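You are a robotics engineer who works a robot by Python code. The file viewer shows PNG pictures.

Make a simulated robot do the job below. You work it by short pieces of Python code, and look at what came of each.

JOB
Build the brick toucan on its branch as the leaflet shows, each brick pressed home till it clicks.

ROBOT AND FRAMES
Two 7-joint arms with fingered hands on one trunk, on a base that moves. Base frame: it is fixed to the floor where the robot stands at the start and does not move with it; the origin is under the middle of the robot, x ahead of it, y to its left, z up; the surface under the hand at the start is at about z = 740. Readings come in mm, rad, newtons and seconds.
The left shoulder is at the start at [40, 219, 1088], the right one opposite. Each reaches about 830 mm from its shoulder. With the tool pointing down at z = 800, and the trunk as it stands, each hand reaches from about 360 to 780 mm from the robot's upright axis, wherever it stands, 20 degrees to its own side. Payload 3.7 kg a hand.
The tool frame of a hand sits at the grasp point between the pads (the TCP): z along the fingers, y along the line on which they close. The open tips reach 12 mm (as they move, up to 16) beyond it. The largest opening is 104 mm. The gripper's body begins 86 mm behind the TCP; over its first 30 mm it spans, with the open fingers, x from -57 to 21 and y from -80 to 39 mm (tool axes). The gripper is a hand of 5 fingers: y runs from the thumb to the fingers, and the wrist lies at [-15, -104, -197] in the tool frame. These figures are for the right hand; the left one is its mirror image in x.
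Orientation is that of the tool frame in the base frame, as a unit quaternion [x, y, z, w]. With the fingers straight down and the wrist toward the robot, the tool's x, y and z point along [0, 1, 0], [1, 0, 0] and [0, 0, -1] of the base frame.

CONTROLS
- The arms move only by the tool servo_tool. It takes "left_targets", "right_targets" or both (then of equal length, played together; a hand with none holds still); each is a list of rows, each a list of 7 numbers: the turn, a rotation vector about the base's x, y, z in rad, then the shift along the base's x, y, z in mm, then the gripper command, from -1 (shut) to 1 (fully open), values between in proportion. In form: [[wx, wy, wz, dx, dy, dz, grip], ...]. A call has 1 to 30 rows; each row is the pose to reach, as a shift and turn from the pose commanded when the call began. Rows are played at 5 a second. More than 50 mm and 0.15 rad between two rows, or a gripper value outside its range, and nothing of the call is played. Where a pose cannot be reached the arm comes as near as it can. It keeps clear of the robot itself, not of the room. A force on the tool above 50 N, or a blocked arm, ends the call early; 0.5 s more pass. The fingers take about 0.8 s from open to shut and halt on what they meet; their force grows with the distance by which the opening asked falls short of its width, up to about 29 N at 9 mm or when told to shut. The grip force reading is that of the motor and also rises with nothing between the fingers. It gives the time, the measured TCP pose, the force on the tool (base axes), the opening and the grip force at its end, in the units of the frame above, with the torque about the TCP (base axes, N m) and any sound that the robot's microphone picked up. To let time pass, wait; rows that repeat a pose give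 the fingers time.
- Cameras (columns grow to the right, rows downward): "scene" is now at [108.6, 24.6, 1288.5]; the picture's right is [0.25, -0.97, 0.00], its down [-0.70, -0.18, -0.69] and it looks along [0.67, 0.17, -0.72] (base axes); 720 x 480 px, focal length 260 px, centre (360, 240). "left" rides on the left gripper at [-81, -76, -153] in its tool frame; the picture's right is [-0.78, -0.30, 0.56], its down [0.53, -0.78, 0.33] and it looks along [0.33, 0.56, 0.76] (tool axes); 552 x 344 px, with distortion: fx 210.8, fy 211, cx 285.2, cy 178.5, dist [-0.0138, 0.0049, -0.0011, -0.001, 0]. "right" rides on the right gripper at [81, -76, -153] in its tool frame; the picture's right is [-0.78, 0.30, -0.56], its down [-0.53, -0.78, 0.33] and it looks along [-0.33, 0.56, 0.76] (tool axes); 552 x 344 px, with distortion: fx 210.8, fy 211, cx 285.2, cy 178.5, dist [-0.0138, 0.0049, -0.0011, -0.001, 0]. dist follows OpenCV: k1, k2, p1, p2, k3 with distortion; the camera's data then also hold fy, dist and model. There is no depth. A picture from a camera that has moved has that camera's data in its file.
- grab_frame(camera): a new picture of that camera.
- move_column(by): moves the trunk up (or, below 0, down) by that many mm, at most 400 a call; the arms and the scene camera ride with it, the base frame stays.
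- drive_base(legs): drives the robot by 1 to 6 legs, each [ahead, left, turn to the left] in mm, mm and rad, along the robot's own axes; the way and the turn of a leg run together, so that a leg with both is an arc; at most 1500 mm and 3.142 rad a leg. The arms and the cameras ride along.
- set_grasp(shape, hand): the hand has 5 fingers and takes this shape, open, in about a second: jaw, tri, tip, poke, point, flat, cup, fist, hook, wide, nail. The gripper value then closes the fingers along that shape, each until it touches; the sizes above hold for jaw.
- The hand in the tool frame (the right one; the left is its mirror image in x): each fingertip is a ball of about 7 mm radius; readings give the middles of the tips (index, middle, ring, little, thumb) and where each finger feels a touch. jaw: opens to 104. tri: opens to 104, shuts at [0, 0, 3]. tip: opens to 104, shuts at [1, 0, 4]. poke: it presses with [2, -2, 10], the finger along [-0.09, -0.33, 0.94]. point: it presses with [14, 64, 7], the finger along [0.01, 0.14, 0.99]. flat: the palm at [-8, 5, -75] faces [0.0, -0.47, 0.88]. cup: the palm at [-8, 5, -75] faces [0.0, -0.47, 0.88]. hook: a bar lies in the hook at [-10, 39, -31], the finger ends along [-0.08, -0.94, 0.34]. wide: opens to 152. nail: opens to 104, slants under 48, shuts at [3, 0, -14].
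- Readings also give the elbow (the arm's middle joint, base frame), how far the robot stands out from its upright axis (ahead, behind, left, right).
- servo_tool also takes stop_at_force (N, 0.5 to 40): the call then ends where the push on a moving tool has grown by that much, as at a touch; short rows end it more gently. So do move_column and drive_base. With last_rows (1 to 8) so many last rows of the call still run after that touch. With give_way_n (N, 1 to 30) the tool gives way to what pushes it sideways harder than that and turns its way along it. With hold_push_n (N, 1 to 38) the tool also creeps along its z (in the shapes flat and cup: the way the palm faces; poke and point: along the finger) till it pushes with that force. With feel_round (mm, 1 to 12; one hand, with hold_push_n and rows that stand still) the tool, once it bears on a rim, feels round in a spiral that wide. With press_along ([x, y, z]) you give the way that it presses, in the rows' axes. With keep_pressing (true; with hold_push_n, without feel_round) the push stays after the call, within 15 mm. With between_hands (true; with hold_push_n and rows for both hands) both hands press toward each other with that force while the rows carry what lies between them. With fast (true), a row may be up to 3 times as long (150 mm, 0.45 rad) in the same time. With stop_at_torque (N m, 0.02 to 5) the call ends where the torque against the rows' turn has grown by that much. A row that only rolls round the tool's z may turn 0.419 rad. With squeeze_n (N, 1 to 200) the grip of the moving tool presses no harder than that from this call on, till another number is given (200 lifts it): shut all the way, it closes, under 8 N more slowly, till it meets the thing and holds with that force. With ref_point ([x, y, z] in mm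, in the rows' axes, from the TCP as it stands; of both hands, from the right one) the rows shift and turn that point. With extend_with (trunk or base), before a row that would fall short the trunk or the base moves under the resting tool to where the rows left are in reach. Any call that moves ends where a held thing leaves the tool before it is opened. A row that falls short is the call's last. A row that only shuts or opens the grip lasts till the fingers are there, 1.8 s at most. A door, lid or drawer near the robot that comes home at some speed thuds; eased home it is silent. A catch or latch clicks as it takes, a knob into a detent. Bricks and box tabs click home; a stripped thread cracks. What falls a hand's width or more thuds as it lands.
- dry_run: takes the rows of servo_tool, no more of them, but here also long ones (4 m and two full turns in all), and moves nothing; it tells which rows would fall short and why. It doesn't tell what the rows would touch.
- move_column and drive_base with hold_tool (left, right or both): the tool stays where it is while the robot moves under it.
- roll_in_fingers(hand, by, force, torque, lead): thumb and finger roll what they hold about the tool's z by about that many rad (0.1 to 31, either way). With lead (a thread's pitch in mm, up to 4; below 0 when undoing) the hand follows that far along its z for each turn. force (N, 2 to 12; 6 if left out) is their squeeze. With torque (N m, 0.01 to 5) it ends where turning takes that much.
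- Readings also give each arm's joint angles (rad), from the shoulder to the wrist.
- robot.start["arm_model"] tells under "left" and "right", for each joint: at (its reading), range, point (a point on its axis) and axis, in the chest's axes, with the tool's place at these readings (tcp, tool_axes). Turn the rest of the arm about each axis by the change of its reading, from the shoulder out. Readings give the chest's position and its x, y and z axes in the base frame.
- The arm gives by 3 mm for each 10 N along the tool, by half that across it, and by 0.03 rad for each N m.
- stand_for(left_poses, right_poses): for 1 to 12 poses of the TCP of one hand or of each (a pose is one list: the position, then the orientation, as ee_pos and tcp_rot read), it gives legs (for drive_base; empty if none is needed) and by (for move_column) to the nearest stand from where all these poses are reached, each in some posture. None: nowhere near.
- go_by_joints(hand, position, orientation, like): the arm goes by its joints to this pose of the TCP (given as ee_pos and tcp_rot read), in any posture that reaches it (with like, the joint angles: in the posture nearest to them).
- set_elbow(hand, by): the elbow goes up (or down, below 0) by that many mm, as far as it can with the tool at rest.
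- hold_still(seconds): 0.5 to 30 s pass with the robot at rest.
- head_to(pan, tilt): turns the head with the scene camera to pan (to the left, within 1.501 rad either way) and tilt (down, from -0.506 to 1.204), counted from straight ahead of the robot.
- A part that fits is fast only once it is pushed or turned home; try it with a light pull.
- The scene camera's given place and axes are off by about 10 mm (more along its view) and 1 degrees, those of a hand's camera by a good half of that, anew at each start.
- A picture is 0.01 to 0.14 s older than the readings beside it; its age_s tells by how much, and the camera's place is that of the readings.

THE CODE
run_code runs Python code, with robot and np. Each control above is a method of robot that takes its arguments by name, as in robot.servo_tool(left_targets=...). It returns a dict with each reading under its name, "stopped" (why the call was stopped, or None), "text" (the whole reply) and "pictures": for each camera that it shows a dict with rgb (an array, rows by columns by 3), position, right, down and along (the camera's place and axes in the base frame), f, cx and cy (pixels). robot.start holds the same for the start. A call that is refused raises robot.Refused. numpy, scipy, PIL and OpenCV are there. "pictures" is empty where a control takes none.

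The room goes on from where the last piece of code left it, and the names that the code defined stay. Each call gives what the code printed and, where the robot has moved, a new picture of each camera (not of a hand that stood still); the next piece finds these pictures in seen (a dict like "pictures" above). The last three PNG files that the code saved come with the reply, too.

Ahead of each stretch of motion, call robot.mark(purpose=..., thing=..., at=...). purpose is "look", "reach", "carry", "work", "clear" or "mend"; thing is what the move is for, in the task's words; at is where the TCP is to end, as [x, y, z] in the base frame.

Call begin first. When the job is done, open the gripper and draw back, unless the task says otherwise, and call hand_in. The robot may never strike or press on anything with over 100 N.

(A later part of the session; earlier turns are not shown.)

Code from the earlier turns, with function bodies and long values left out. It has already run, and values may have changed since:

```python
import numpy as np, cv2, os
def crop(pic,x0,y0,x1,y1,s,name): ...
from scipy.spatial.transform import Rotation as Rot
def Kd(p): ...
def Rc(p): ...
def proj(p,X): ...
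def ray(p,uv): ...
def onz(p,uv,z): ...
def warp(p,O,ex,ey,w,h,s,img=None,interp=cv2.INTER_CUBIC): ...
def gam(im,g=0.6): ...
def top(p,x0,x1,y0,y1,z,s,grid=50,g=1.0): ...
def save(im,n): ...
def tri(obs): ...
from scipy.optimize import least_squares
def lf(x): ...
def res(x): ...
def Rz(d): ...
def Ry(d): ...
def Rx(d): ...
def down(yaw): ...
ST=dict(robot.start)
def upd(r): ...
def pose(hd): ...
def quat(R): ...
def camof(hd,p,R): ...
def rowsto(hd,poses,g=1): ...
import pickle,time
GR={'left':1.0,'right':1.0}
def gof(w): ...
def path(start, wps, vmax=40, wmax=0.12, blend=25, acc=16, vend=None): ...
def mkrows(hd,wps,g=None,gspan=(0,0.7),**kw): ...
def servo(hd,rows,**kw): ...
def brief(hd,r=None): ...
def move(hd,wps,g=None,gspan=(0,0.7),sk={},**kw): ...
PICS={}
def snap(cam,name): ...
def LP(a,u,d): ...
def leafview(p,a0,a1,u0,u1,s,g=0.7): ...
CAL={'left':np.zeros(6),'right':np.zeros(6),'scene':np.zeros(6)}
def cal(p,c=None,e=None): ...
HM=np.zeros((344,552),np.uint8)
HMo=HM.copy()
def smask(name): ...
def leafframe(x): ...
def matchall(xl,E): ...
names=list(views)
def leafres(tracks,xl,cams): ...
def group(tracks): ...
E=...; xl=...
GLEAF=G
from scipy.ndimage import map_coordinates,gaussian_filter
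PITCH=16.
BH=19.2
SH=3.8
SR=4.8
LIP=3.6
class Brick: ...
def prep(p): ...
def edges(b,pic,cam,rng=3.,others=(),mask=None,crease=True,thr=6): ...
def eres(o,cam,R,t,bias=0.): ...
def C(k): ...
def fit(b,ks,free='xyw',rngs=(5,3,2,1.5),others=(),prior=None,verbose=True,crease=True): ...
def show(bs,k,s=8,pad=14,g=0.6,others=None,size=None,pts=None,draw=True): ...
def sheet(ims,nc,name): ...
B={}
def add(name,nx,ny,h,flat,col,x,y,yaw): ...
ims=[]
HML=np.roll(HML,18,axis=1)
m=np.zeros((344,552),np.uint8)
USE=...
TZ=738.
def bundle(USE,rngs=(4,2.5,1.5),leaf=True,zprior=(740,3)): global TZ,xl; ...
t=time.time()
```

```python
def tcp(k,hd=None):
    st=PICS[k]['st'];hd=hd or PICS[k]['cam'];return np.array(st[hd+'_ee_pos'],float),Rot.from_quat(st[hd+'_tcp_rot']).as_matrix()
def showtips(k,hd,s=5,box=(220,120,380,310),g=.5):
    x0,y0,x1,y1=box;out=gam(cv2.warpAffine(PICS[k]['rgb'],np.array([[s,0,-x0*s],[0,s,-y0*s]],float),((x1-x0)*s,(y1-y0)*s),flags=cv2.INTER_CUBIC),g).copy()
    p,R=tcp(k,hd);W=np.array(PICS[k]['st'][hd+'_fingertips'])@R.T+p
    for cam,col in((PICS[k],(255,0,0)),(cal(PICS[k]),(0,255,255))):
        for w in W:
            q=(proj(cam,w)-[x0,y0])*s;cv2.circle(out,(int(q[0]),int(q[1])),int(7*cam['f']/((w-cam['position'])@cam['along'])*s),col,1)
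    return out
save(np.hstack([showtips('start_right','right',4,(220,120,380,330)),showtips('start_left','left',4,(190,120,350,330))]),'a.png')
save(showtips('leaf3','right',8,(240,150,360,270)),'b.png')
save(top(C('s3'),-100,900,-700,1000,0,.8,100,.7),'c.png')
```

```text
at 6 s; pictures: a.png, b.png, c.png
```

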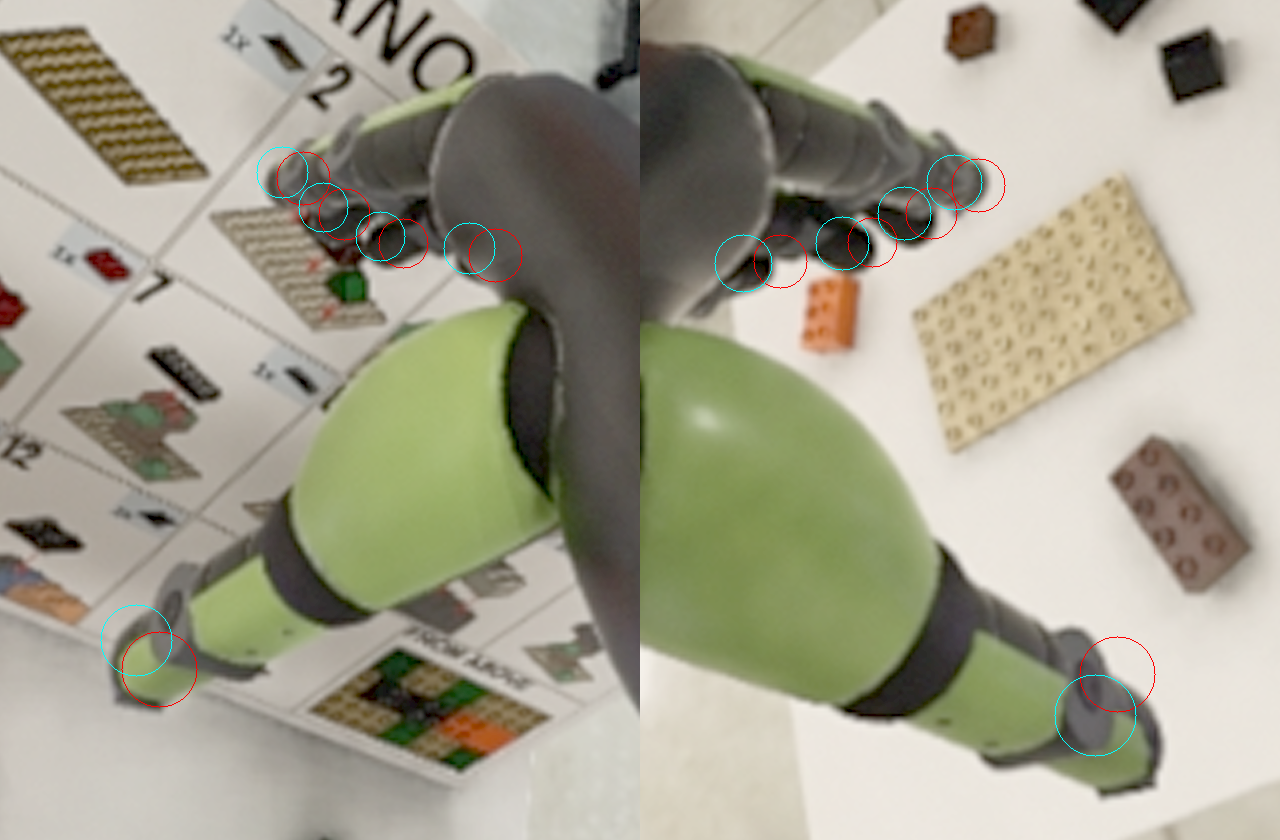

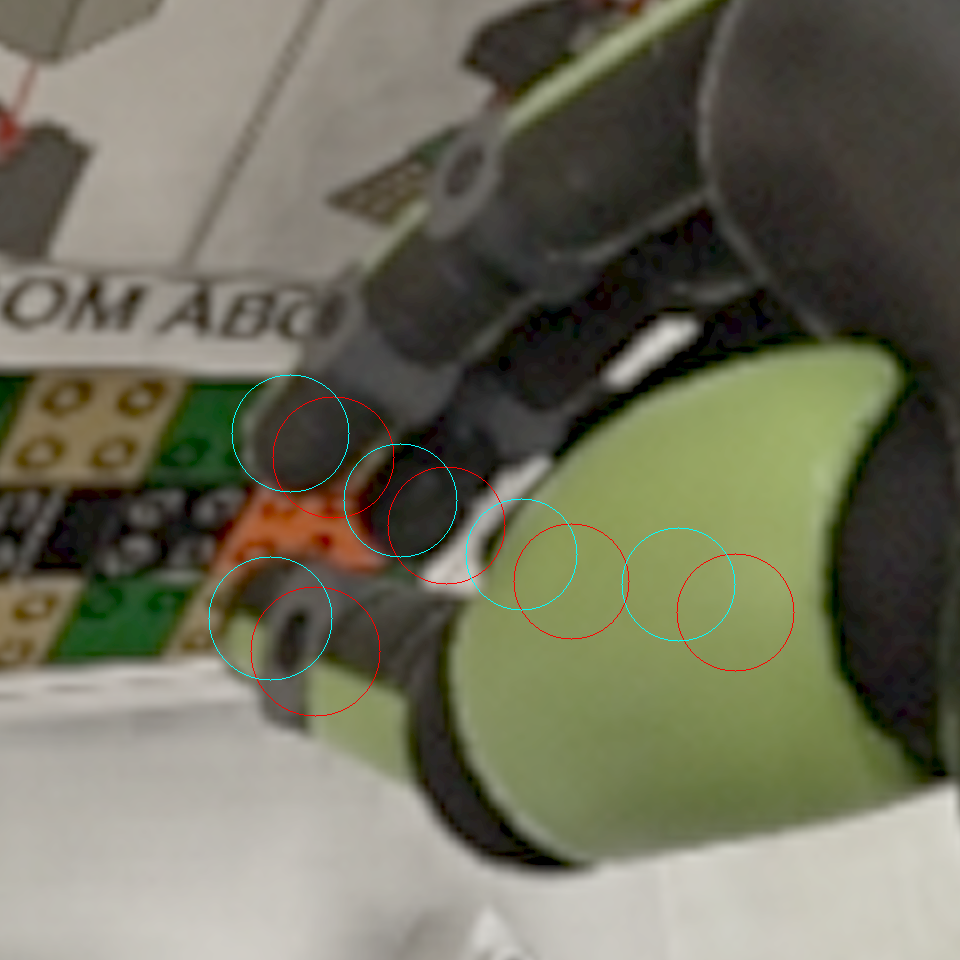

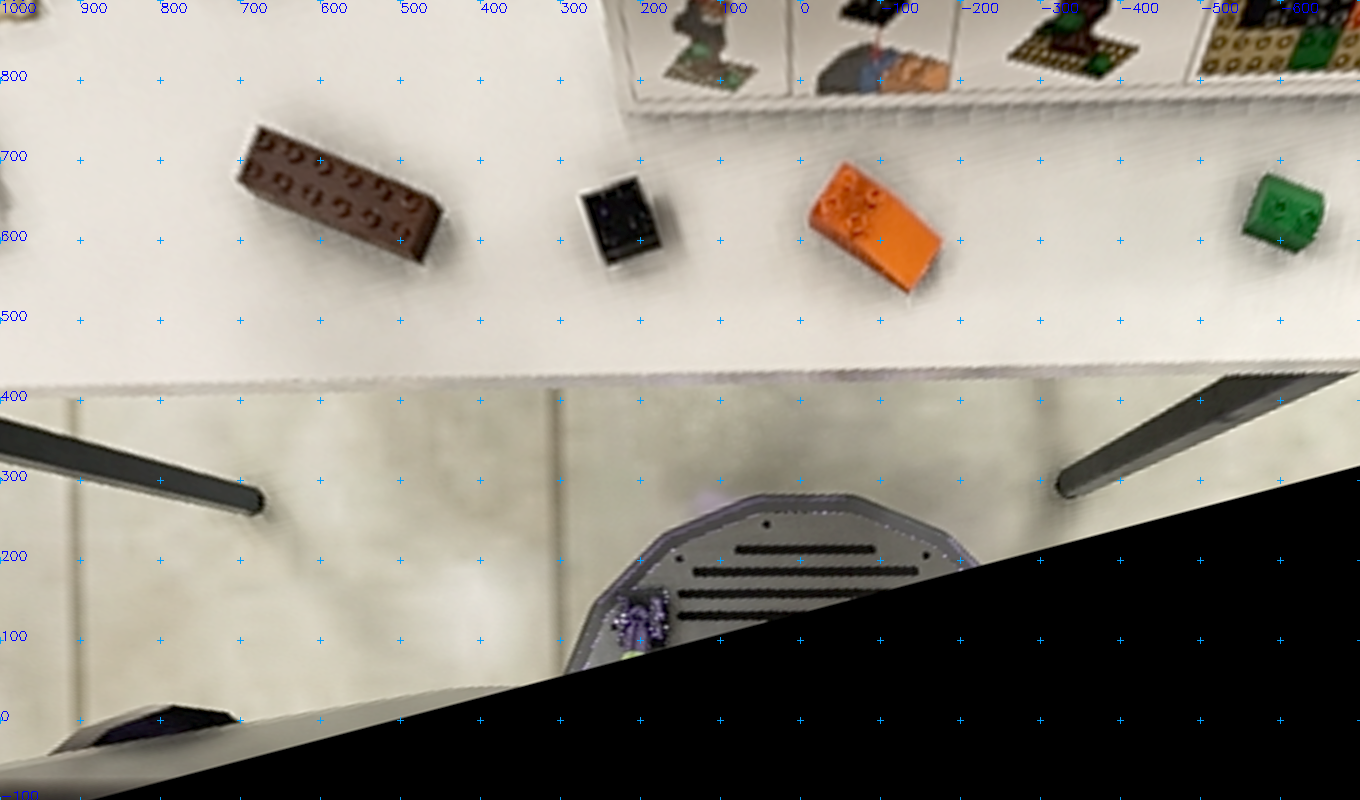

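```python
AM=robot.start['arm_model']
def rod(a,t):
    K=np.array([[0,-a[2],a[1]],[a[2],0,-a[0]],[-a[1],a[0],0]]);return np.eye(3)+np.sin(t)*K+(1-np.cos(t))*K@K
def fk(hd,q):
    m=AM[hd];R=np.eye(3);t=np.zeros(3);pts=[];ax=[]
    for i in range(7):
        a=np.array(m['axis'][i]);a=a/np.linalg.norm(a);p=np.array(m['point'][i]);pts.append(R@p+t);ax.append(R@a)
        Ri=rod(a,q[i]-m['at'][i]);t=R@(p-Ri@p)+t;R=R@Ri
    return R@np.array(m['tcp'])+t,R@np.array(m['tool_axes']).T,np.array(pts),np.array(ax)
def ik(hd,p,R,q0,it=60,mar=0.03):
    lo,hi=np.array(AM[hd]['range']).T;q=np.array(q0,float);mid=(lo+hi)/2
    for _ in range(it):
        pp,RR,pts,ax=fk(hd,q);e=np.r_[(p-pp)/200,Rot.from_matrix(R@RR.T).as_rotvec()]
        J=np.vstack([np.cross(ax,pp-pts).T/200,ax.T]);Ji=J.T@np.linalg.inv(J@J.T+1e-3*np.eye(6))
        u=(q-mid)/(hi-lo)*2;dq=Ji@e+(np.eye(7)-Ji@J)@(-0.3*u**5)
        q=np.clip(q+dq*min(1,.3/(abs(dq).max()+1e-9)),lo+mar,hi-mar)
        if np.linalg.norm(e)<2e-3 and _>8: break
    pp,RR,pts,ax=fk(hd,q);return q,np.linalg.norm(np.r_[(p-pp)/200,Rot.from_matrix(R@RR.T).as_rotvec()])<0.01,pts
def yawrange(hd,pw,chest,y0=None):
    y0=(30 if hd=='right' else -30) if y0 is None else y0
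    p=np.array(pw)-chest;q,ok,_=ik(hd,p,down(y0),AM[hd]['at'],200)
    if not ok: return None
    out=[]
    for s in(-1,1):
        qq=q;y=y0
        while abs(y-y0)<200:
            qq,ok,_=ik(hd,p,down(y+10*s),qq)
            if not ok: break
            y+=10*s
        out.append(y)
    return out
add('gD',2,2,1,1,'g',738,52,165);add('hid',2,2,1/3,None,'k',640,-10,45)
for ch in([0,300,1087],[-40,300,1087]):
    print(ch)
    for nm,b in list(B.items())+[('top',None)]:
        pw=b.t+[0,0,14] if b else np.array([477,484,950.])
        print(' ',nm,pw.round(),round(b.yaw) if b else '','L',yawrange('left',pw,np.array(ch)),'R',yawrange('right',pw,np.array(ch)))
r=robot.dry_run(right_targets=rowsto('right',[(np.array([331,-236,800.]),down(20)),(np.array([331,-236,760.]),down(69))]));print(r.keys());print(r['text'])
```

```text
[0, 300, 1087]
  beak [320. -27. 758.] -125 L None R [-20, 100]
  gA [ 331. -236.  758.] -21 L None R None
  white [ 332. -310.  758.] 46 L None R None
  k22R [323. 103. 758.] 19 L [-160, 10] R [30, 50]
  br26 [336. 247. 758.] 67 L [-230, 60] R [-170, 80]
  br24 [347. 452. 758.] 15 L [-230, 70] R [-10, 80]
  gB [481. 153. 758.] -177 L [-120, 30] R [-170, 50]
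  k22L [476. 295. 758.] -24 L [-190, 110] R [-170, 60]
  ksA [552. 345. 758.] 159 L [-120, 100] R [-60, 50]
  k26 [638. 334. 758.] -74 L [-70, 60] R [-30, 30]
  red [707. 197. 758.] -18 L None R None
  gC [726. 345. 758.] -144 L None R None
  br22 [685. 456. 758.] 62 L [-50, 60] R None
  bluep [586. 505. 758.] 18 L [-100, 120] R None
  or23 [557. 622. 758.] -23 L [-100, 140] R None
  ksB [403. 624. 758.] -174 L [-210, 110] R None
  plate [477. 484. 758.] -90 L [-210, 110] R [-10, 60]
  gD [738.  52. 758.] 165 L None R None
  hid [640. -10. 758.] 45 L None R None
  top [477. 484. 950.]  L [-160, 120] R [-10, 60]
[-40, 300, 1087]
  beak [320. -27. 758.] -125 L None R [-170, 30]
  gA [ 331. -236.  758.] -21 L None R None
  white [ 332. -310.  758.] 46 L None R None
  k22R [323. 103. 758.] 19 L [-150, 10] R [-170, 50]
  br26 [336. 247. 758.] 67 L [-230, 70] R [-170, 70]
  br24 [347. 452. 758.] 15 L [-230, 70] R [-20, 80]
  gB [481. 153. 758.] -177 L [-110, 20] R [-170, 40]
  k22L [476. 295. 758.] -24 L [-140, 100] R [-110, 50]
  ksA [552. 345. 758.] 159 L [-100, 80] R [-50, 40]
  k26 [638. 334. 758.] -74 L [-50, 40] R None
  red [707. 197. 758.] -18 L None R None
  gC [726. 345. 758.] -144 L None R None
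  br22 [685. 456. 758.] 62 L None R None
  bluep [586. 505. 758.] 18 L [-80, 90] R None
  or23 [557. 622. 758.] -23 L [-80, 120] R None
  ksB [403. 624. 758.] -174 L [-200, 120] R None
  plate [477. 484. 758.] -90 L [-190, 120] R [0, 60]
  gD [738.  52. 758.] 165 L None R None
  hid [640. -10. 758.] 45 L None R None
  top [477. 484. 950.]  L [-140, 130] R [-10, 60]
dict_keys(['stopped', 'text', 'right hand would fall short', 'right fingertips at the last pose, as now bent (base frame)', 'pictures'])
right hand would fall short: row 2 (row 2: joint 3, 7 at its end (1 is at the shoulder); short by 14.0 mm and 0.314 rad; another posture of the arm reaches the last pose; with extend_with the robot looks for a place from which the rows are in reach)
right fingertips at the last pose, as now bent (base frame): [[330.0, -225.0, 756.0], [346.0, -231.0, 756.0], [362.0, -236.0, 759.0], [376.0, -241.0, 772.0], [328.0, -247.0, 757.0]]
at 6 s; pictures: scene
```

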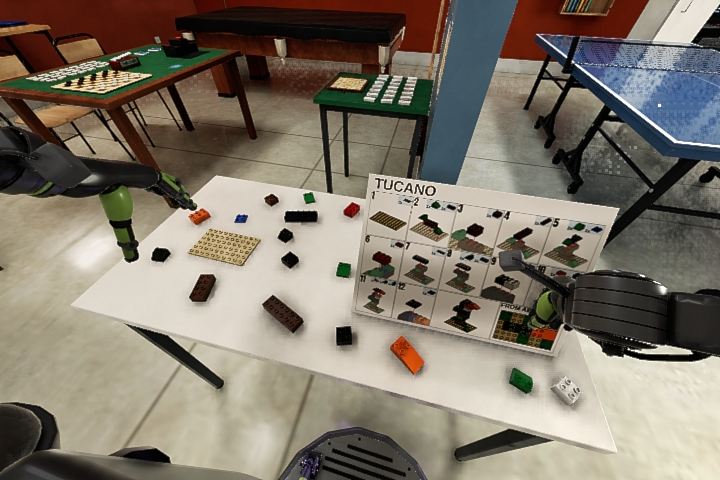

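```python
def fkb(hd,Q):
    m=AM[hd];N=len(Q);R=np.tile(np.eye(3),(N,1,1));t=np.zeros((N,3));pts=[];ax=[]
    for i in range(7):
        a=np.array(m['axis'][i]);a=a/np.linalg.norm(a);p=np.array(m['point'][i]);pts.append(R@p+t);ax.append(R@a)
        K=np.array([[0,-a[2],a[1]],[a[2],0,-a[0]],[-a[1],a[0],0]]);d=(Q[:,i]-m['at'][i])[:,None,None]
        Ri=np.eye(3)+np.sin(d)*K+(1-np.cos(d))*(K@K);t=np.einsum('nij,nj->ni',R,p-Ri@p)+t;R=R@Ri
    return R@np.array(m['tcp'])+t,R@np.array(m['tool_axes']).T,np.stack(pts,1),np.stack(ax,1)
def ikb(hd,p,R,Q,it=50,mar=0.04,null=0.15):
    lo,hi=np.array(AM[hd]['range']).T;Q=np.array(Q,float);mid=(lo+hi)/2
    for k in range(it+1):
        pp,RR,pts,ax=fkb(hd,Q);e=np.c_[(p-pp)/200,Rot.from_matrix(R@RR.transpose(0,2,1)).as_rotvec()]
        if k==it: break
        J=np.concatenate([np.cross(ax,pp[:,None]-pts)/200,ax],2).transpose(0,2,1)
        g=np.einsum('nij,ni->nj',J,e);Wt=np.where(((Q<=lo+mar+1e-6)&(g<0))|((Q>=hi-mar-1e-6)&(g>0)),0.05,1.)
        Jw=J*Wt[:,None];Ji=Jw.transpose(0,2,1)@np.linalg.inv(Jw@J.transpose(0,2,1)+1e-3*np.eye(6))
        u=(Q-mid)/(hi-lo)*2;z=-null*u**7*(k<it-6)
        dq=np.einsum('nij,nj->ni',Ji,e-np.einsum('nij,nj->ni',J,z))+z
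        Q=np.clip(Q+dq*np.minimum(1,.4/(abs(dq).max(1)+1e-9))[:,None],lo+mar,hi-mar)
    return Q,np.linalg.norm(e,axis=1)<0.008,pts
rs=np.random.RandomState(0)
def seeds(hd,n):
    lo,hi=np.array(AM[hd]['range']).T;return lo+(hi-lo)*rs.rand(n,7)
def reachmap(hd,pw,ch,n=24):
    ys=np.arange(-180,180,15);Rs=np.repeat(np.array([down(y) for y in ys]),n,0)
    Q,ok,pts=ikb(hd,np.array(pw)-ch,Rs,seeds(hd,len(Rs)));sg=1 if hd=='left' else -1
    ok&=(pts[:,3,1]*sg>170)&(pts[:,3,2]+ch[2]>850)
    A=(ok&(Q[:,5]*sg<0)).reshape(-1,n).any(1);Bq=(ok&(Q[:,5]*sg>0)).reshape(-1,n).any(1)
    return ''.join('#' if a and b else 'A' if a else 'b' if b else '.' for a,b in zip(A,Bq))
print('            -180  -90   0     90')
t=time.time()
for ch in([0,300,1087],[70,230,1087]):
    print(ch)
    for nm,b in list(B.items())+[('top',None)]:
        pw=b.t+[0,0,14] if b else np.array([477,484,950.])
        print('  %-8s L %s   R %s'%(nm,reachmap('left',pw,np.array(ch)),reachmap('right',pw,np.array(ch))),pw.round(),round(b.yaw) if b else '')
print(time.time()-t)
```

```text
-180  -90   0     90
[0, 300, 1087]
  beak     L ........................   R ####AA#b##.############# [320. -27. 758.] -125
  gA       L ........................   R ######################## [ 331. -236.  758.] -21
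  white    L ........................   R ######################## [ 332. -310.  758.] 46
  k22R     L ....#AA##A..............   R ####A##A##....########## [323. 103. 758.] 19
  br26     L b############A.........#   R ###A###A################ [336. 247. 758.] 67
  br24     L #################bb###b#   R .............b####b###.. [347. 452. 758.] 15
  gB       L .....#####b#............   R ###AA##AA############### [481. 153. 758.] -177
  k22L     L .################.......   R ........################ [476. 295. 758.] -24
  ksA      L ....#######A###bb#......   R ..........##########.... [552. 345. 758.] 159
  k26      L .......########.........   R ...........b#####....... [638. 334. 758.] -74
  red      L ........................   R ..........b####......... [707. 197. 758.] -18
  gC       L ........................   R ........................ [726. 345. 758.] -144
  br22     L .........#######........   R ........................ [685. 456. 758.] 62
  bluep    L .....################...   R ........................ [586. 505. 758.] 18
  or23     L .....############A####..   R ........................ [557. 622. 758.] -23
  ksB      L ####################bb##   R ........................ [403. 624. 758.] -174
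  plate    L #####################b##   R ...............##b...... [477. 484. 758.] -90
  gD       L ........................   R ...........##........... [738.  52. 758.] 165
  hid      L ........................   R ......###########....... [640. -10. 758.] 45
  top      L ######################b#   R ..............A##b#..... [477. 484. 950.] 
[70, 230, 1087]
  beak     L ........................   R #######.........######## [320. -27. 758.] -125
  gA       L ........................   R ##A##################### [ 331. -236.  758.] -21
  white    L ........................   R ######################## [ 332. -310.  758.] 46
  k22R     L .####Abb##A.............   R ##########.......####### [323. 103. 758.] 19
  br26     L #####A####Ab##A.....####   R ####.......b############ [336. 247. 758.] 67
  br24     L #########........bb###b#   R .................bb..... [347. 452. 758.] 15
  gB       L ..##b#########..........   R ###A#AA################# [481. 153. 758.] -177
  k22L     L ##################bb#b#b   R ..........b###A######### [476. 295. 758.] -24
  ksA      L b###b###############bb##   R ............#########... [552. 345. 758.] 159
  k26      L ....###############.....   R ............b#####...... [638. 334. 758.] -74
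  red      L ........#####A..........   R ..........########...... [707. 197. 758.] -18
  gC       L ........##A######.......   R ........................ [726. 345. 758.] -144
  br22     L .......#############....   R ........................ [685. 456. 758.] 62
  bluep    L #######################b   R ........................ [586. 505. 758.] 18
  or23     L ##################b#####   R ........................ [557. 622. 758.] -23
  ksB      L ####################bb##   R ........................ [403. 624. 758.] -174
  plate    L ####A##############bb###   R ........................ [477. 484. 758.] -90
  gD       L ........................   R ........A########....... [738.  52. 758.] 165
  hid      L ........................   R ...##########b######.... [640. -10. 758.] 45
  top      L #####################b##   R ........................ [477. 484. 950.] 
14.335698127746582
at 6 s; pictures: none, as the robot has not moved
```

```python
im=top(C('s3'),-200,2600,-1600,2200,0,.38,200,.7)
def P2(x,y): return (int((2200-y)*.38),int((2600-x)*.38))
tc=onz(C('s3'),[(72,306),(216,175.5),(616,453)],TZ);print(tc)
cv2.polylines(im,[np.array([P2(*tc[0][:2]),P2(*tc[1][:2]),P2(*(tc[1]+tc[2]-tc[0])[:2]),P2(*tc[2][:2])])],True,(255,0,0),1)
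save(im,'a.png')
for nm in['gD','hid']: USE[nm]=['start_left']
sheet([show([B[b]],'start_left',size=500,pad=14,g=.45) for b in['gD','hid']],2,'b.png')
```

```text
[[ 234.18425975  707.04172684  744.39639754]
 [ 768.77847354  721.24783718  744.39639754]
 [ 256.83306719 -371.00337336  744.39639754]]
at 6 s; pictures: a.png, b.png
```

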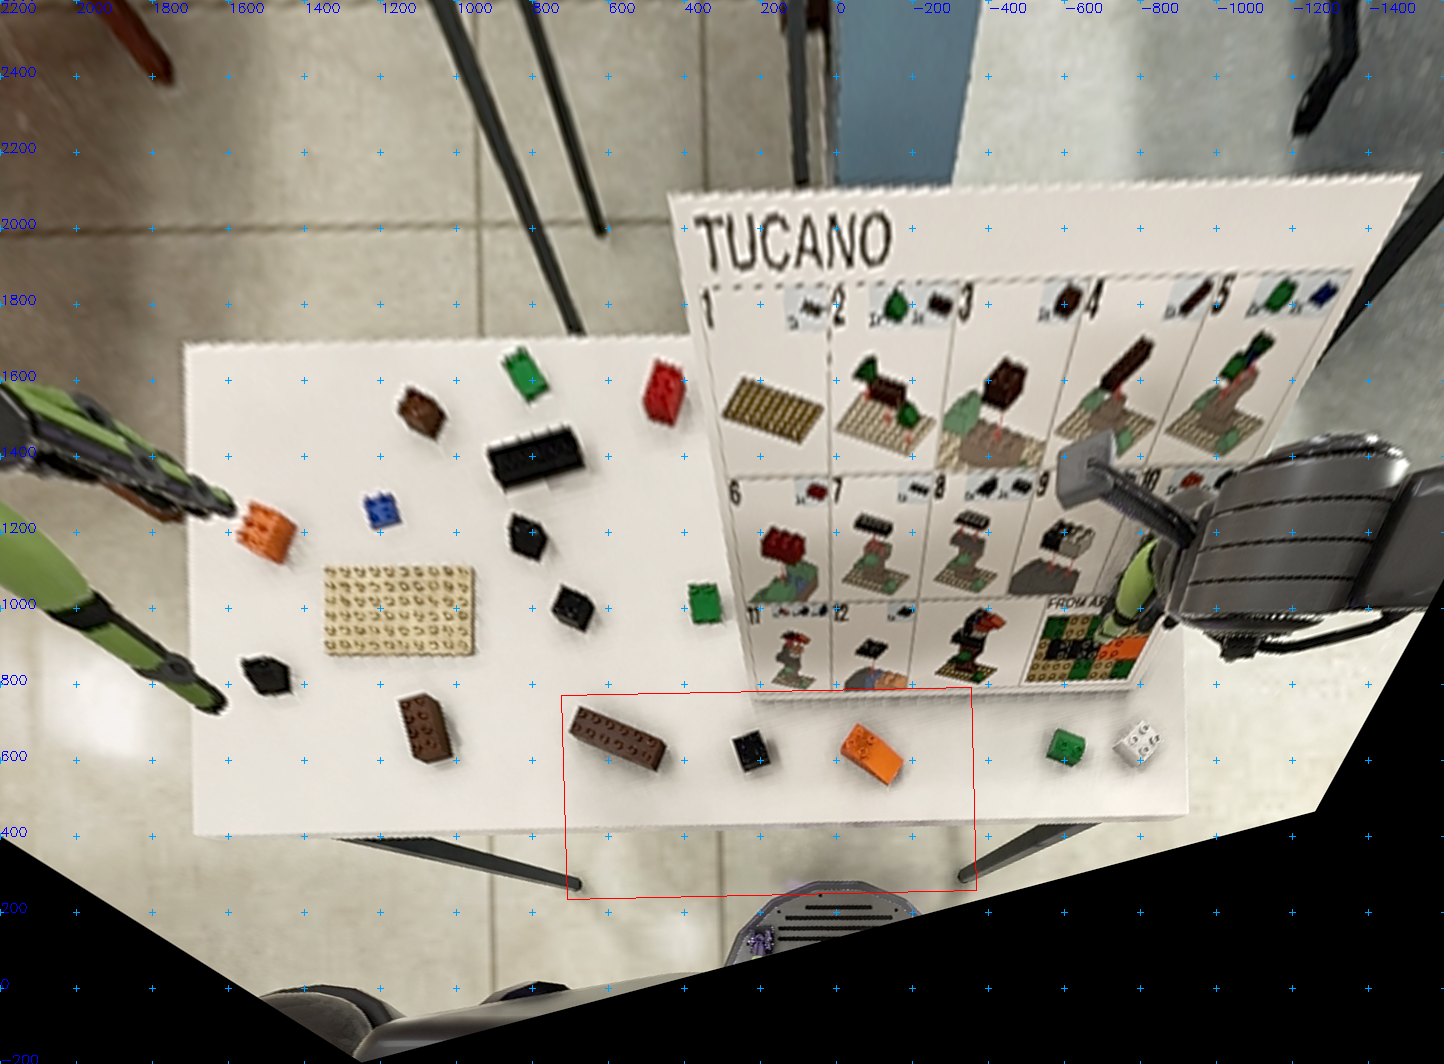

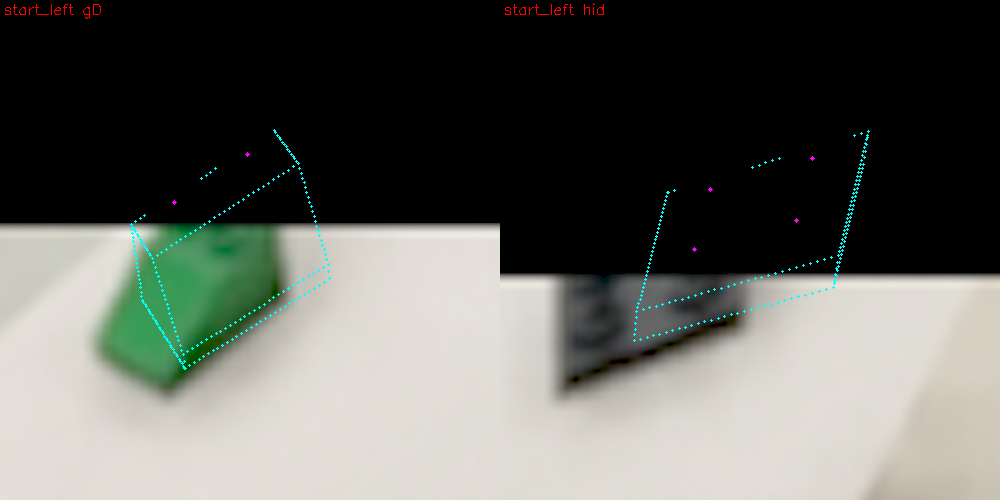

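```python
for nm in['gD','hid']: USE.pop(nm)
def pq(x,y,z,yaw): return [float(x),float(y),float(z)]+quat(down(yaw))
sets={'br24':[pq(347,452,758,-75),pq(477,484,765,0)],'gB':[pq(481,153,758,-87),pq(445,420,765,0)],'br22':[pq(685,456,758,-28)],'br26':[pq(336,247,758,-22),pq(477,484,803,-90)],'gC':[pq(726,345,758,-54)],'gD':[pq(740,52,758,0)],'red':[pq(707,197,758,-18)]}
for ks in(['br24'],['br24','gB'],['br24','gB','br22'],['br24','gB','br22','br26'],['gC'],['gD'],['red']):
    r=robot.stand_for(left_poses=sum((sets[k] for k in ks),[]));print(ks,r['text'] if r else r)
print(robot.dry_run(right_targets=rowsto('right',[(np.array([310,-340,900.]),down(0))]))['text'])
```

```text
['br24'] legs: []
by: 0.0
['br24', 'gB'] legs: []
by: 0.0
['br24', 'gB', 'br22'] legs: [[150.0, 75.0, 0.0]]
by: 0.0
['br24', 'gB', 'br22', 'br26'] legs: [[150.0, 150.0, 0.0]]
by: 100.0
['gC'] legs: [[225.0, 0.0, 0.0]]
by: 0.0
['gD'] legs: [[150.0, 0.0, 0.0]]
by: 0.0
['red'] legs: [[150.0, 0.0, 0.0]]
by: 0.0
right hand would fall short: row 1 (row 1: joint 4 at its end (1 is at the shoulder); short by 92.0 mm and 0.279 rad; the last pose is in reach with the trunk moved by -100.0 mm; with extend_with the robot looks for a place from which the rows are in reach)
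right fingertips at the last pose, as now bent (base frame): [[321.0, -334.0, 896.0], [321.0, -351.0, 896.0], [322.0, -368.0, 899.0], [323.0, -383.0, 912.0], [300.0, -340.0, 897.0]]
at 6 s; pictures: scene
```

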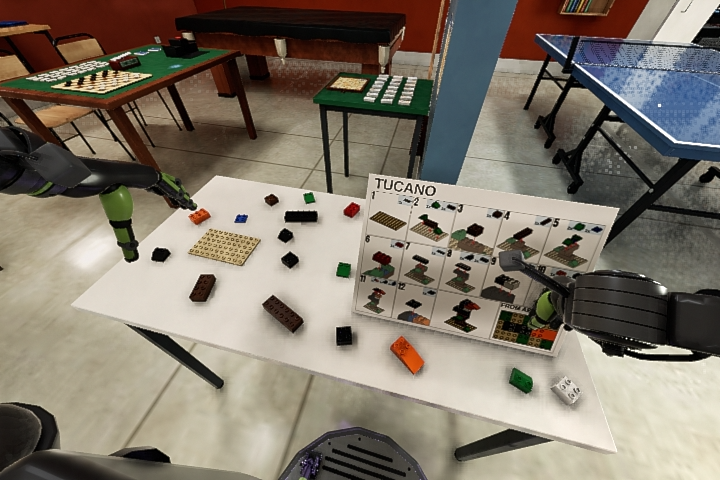

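```python
b=B['br24']
robot.mark(purpose='reach',thing='brown 2x4 brick',at=[float(b.t[0]),float(b.t[1]),758.])
r=upd(robot.set_grasp(shape='tri',hand='left'));GR['left']=1.0
print(ST['left_fingertips'],ST['left_width'])
rows=mkrows('left',[(b.t+[0,0,70],down(b.yaw-90)),(b.t+[0,0,14],down(b.yaw-90)),(b.t+[0,0,70],down(b.yaw-90)),(np.array([477,484,800.]),down(0))],g=0)
print(len(rows),robot.dry_run(left_targets=rows)['text'])
snap('left','l_tri');save(showtips('l_tri','left',4,(150,110,350,340)),'a.png')
```

```text
[[-9.2, 58.0, 2.7], [8.9, 59.5, 4.0], [24.9, -7.5, -52.0], [35.8, -8.9, -57.6], [0.5, -58.9, 2.0]] 101.9
27 every row is in reach
left fingertips at the last pose, as now bent (base frame): [[536.0, 474.0, 799.0], [537.0, 492.0, 798.0], [471.0, 508.0, 854.0], [469.0, 519.0, 860.0], [419.0, 483.0, 800.0]]
at 7 s; pictures: scene, a.png
```

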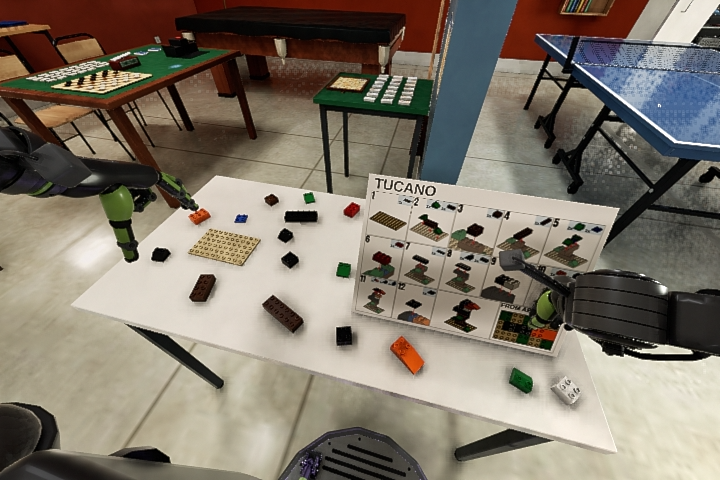

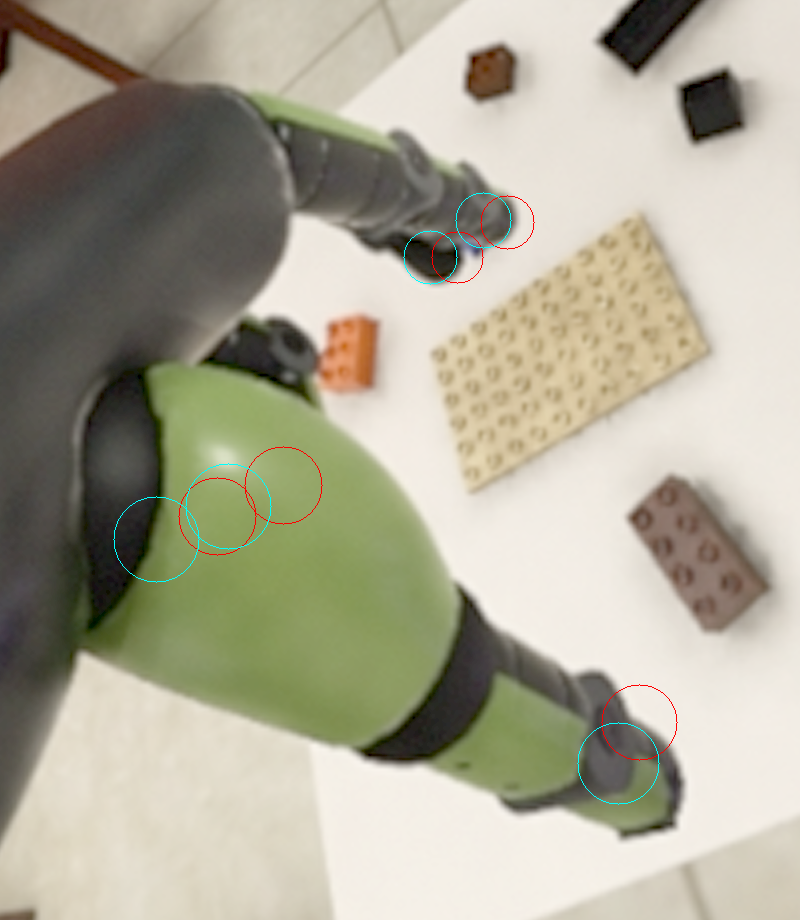

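```python
b=B['br24']
r=move('left',[(b.t+[0,10,130],down(b.yaw-90+15)),(b.t+[0,0,55],down(b.yaw-90))],g=gof(54))
snap('left','p_br24');snap('scene','s4');print(ST['left_fingertips'],ST['left_joint angles'],ST['left_elbow'])
save(showtips('p_br24','left',5,(190,110,390,310)),'a.png')
save(show([B['br24']],'p_br24',size=600,pad=30),'b.png')
```

```text
left t 10.6 p [348.8 452.1 802. ] rpy [ -0.   -0.2 -75.6] F [-0.4, 0.0, 0.0] T [-0.01, -0.01, -0.03] w 53.2 gf 0.0 stopped None
[[-7.8, 34.2, 4.1], [8.3, 34.2, 4.3], [25.3, -8.0, -55.0], [35.4, -7.7, -62.4], [-0.1, -35.2, 2.5]] [0.981, 1.585, -1.264, 1.585, 2.255, -1.194, -1.545] [56.2, 537.8, 1081.0]
at 11 s; pictures: scene, left, a.png, b.png
```

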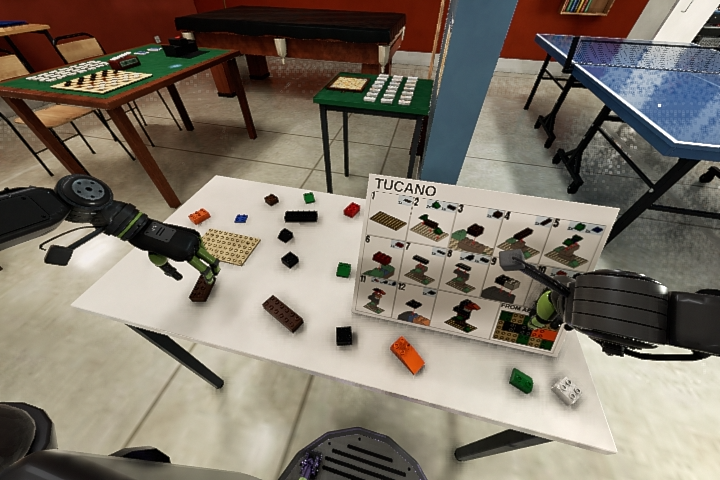

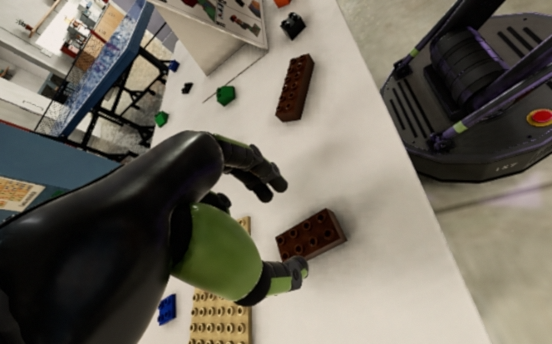

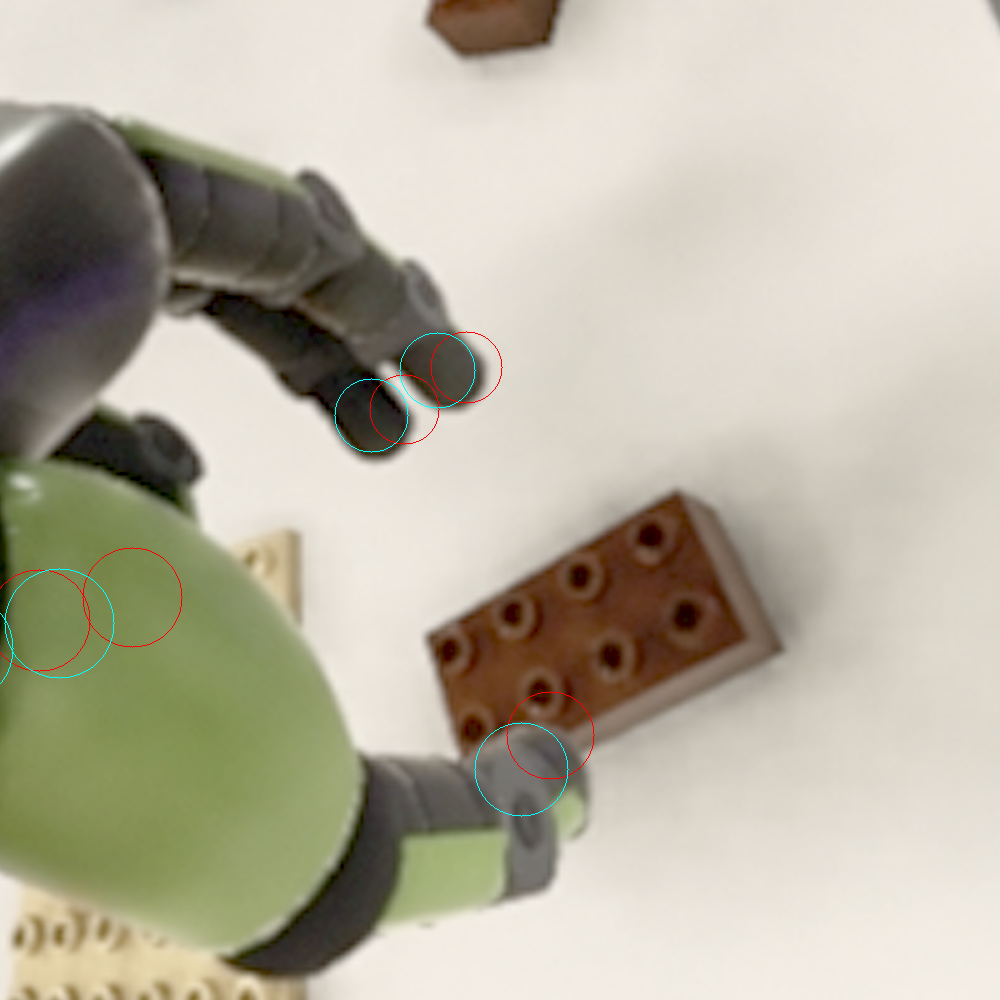

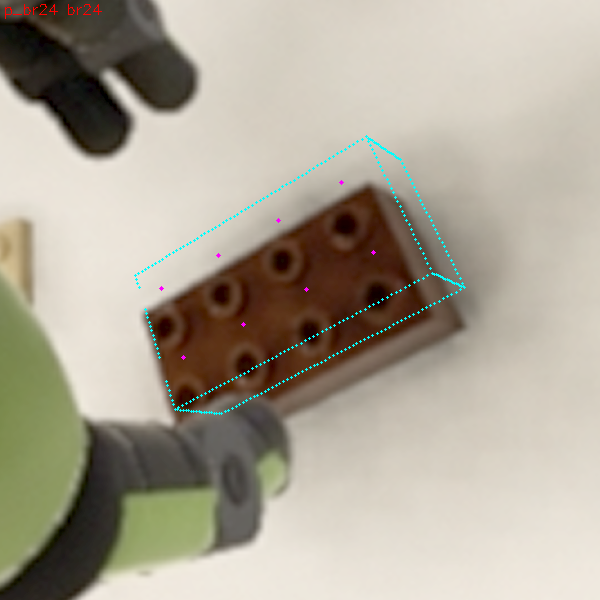

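```python
def handmask(k):
    p=PICS[k];hd=p['cam'];m=np.zeros((344,552),np.uint8);tp,R=tcp(k);cam=cal(p);sg=1 if hd=='left' else -1
    T=np.array(p['st'][hd+'_fingertips'])
    def seg(a,b,r0,r1):
        for u in np.linspace(0,1,14):
            w=(np.array(a)*(1-u)+np.array(b)*u)@R.T+tp;q=proj(cam,w);rr=(r0*(1-u)+r1*u)*cam['f']/((w-cam['position'])@cam['along'])
            cv2.circle(m,(int(round(q[0])),int(round(q[1]))),int(rr+1.5),255,-1)
    if hd=='left': poly=[(0,215),(130,160),(185,127),(215,130),(227,155),(222,185),(235,200),(232,215),(255,235),(268,262),(262,300),(240,310),(170,280),(140,344),(0,344)]
    else: poly=[(552,215),(440,190),(375,138),(340,134),(325,160),(330,190),(315,198),(296,225),(297,255),(310,262),(365,250),(410,344),(552,344)]
    cv2.fillPoly(m,[np.array(poly)],255)
    for i in(0,1):
        t=T[i];mid=np.array([t[0],t[1]*.7+20,-30.]);seg(t,mid,8.5,10);seg(mid,[t[0],28,-68],10,11)
    t=T[4];mid=np.array([t[0],t[1]-9,-22.]);seg(t+[0,-1,2],mid,9,11);seg(mid,[t[0],t[1]*.6-20,-55],10,15)
    p['mask']=m;return m
def showmask(k):
    im=gam(PICS[k]['rgb'],.6).copy();im=cv2.resize(im,None,fx=2.5,fy=2.5,interpolation=cv2.INTER_CUBIC);mm=cv2.resize(PICS[k]['mask'],None,fx=2.5,fy=2.5)
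    cv2.drawContours(im,cv2.findContours(mm,cv2.RETR_LIST,cv2.CHAIN_APPROX_NONE)[0],-1,(255,0,0),1);return im
def coarse(b,k,rg=14,others=()):
    cam=C(k);X,T,K=b.samples(cam,others);W=X@b.R.T+b.t;uv=proj(cam,W);tn=proj(cam,W+T@b.R.T*.5)-uv;tn/=np.linalg.norm(tn,axis=1,keepdims=True);nr=np.c_[-tn[:,1],tn[:,0]]
    im=gaussian_filter(PICS[k]['rgb'].astype(np.float32),(1,1,0));gy,gx=np.gradient(im,axis=(0,1));m=PICS[k].get('mask')
    if m is not None: gx=gx*(m==0)[...,None];gy=gy*(m==0)[...,None]
    best=(-1,)
    for dx in range(-rg,rg+1):
        for dy in range(-rg,rg+1):
            i=(uv+[dx,dy]).round().astype(int);i[:,0]=i[:,0].clip(0,im.shape[1]-1);i[:,1]=i[:,1].clip(0,im.shape[0]-1)
            s=np.sqrt(np.linalg.norm(gx[i[:,1],i[:,0]]*nr[:,:1]+gy[i[:,1],i[:,0]]*nr[:,1:],axis=1)).mean()
            if s>best[0]: best=(s,dx,dy)
    return np.array(best[1:])
def campose(k,bs,rngs=(5,3,2),others=(),sig=(8,8,8,20,20,20)):
    e=PICS[k].get('e',np.zeros(6)).copy()
    for rg in rngs:
        ob=[(b,edges(b,PICS[k],C(k),rg,others)) for b in bs];ob=[(b,o) for b,o in ob if o is not None and len(o['X'])]
        f=lambda e:np.r_[np.concatenate([eres(o,cal(PICS[k],e=e),b.R,b.t,-.35) for b,o in ob])/.5,e/np.array(sig)]
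        r=least_squares(f,e,loss='cauchy',f_scale=max(1,rg/2));e=r.x;PICS[k]['e']=e
    print(k,'e',e.round(1),'med',np.median(abs(r.fun))*.5)
handmask('p_br24')
for nm in['br24','br26','gB','k22R','bluep','plate']: print(nm,coarse(B[nm],'p_br24'))
PICS['p_br24']['e']=np.array([0,-9.,0,0,0,0])
campose('p_br24',[B[n] for n in['br24','br26','gB','k22R','bluep']],(8,5,3,2))
save(showmask('p_br24'),'a.png')
sheet([show([B[b]],'p_br24',size=400,pad=8,g=.6) for b in['br24','br26','gB','k22R','bluep','plate']],3,'b.png')
crop(PICS['p_br24'],130,0,300,140,8,'c.png')
```

```text
br24 [1 9]
br26 [1 5]
gB [1 4]
k22R [1 5]
bluep [1 7]
plate [ 0 10]
p_br24 e [ 1.  -7.8  1.9 -2.6  7.4 -0.9] med 0.24280036927100526
at 11 s; pictures: a.png, b.png, c.png
```

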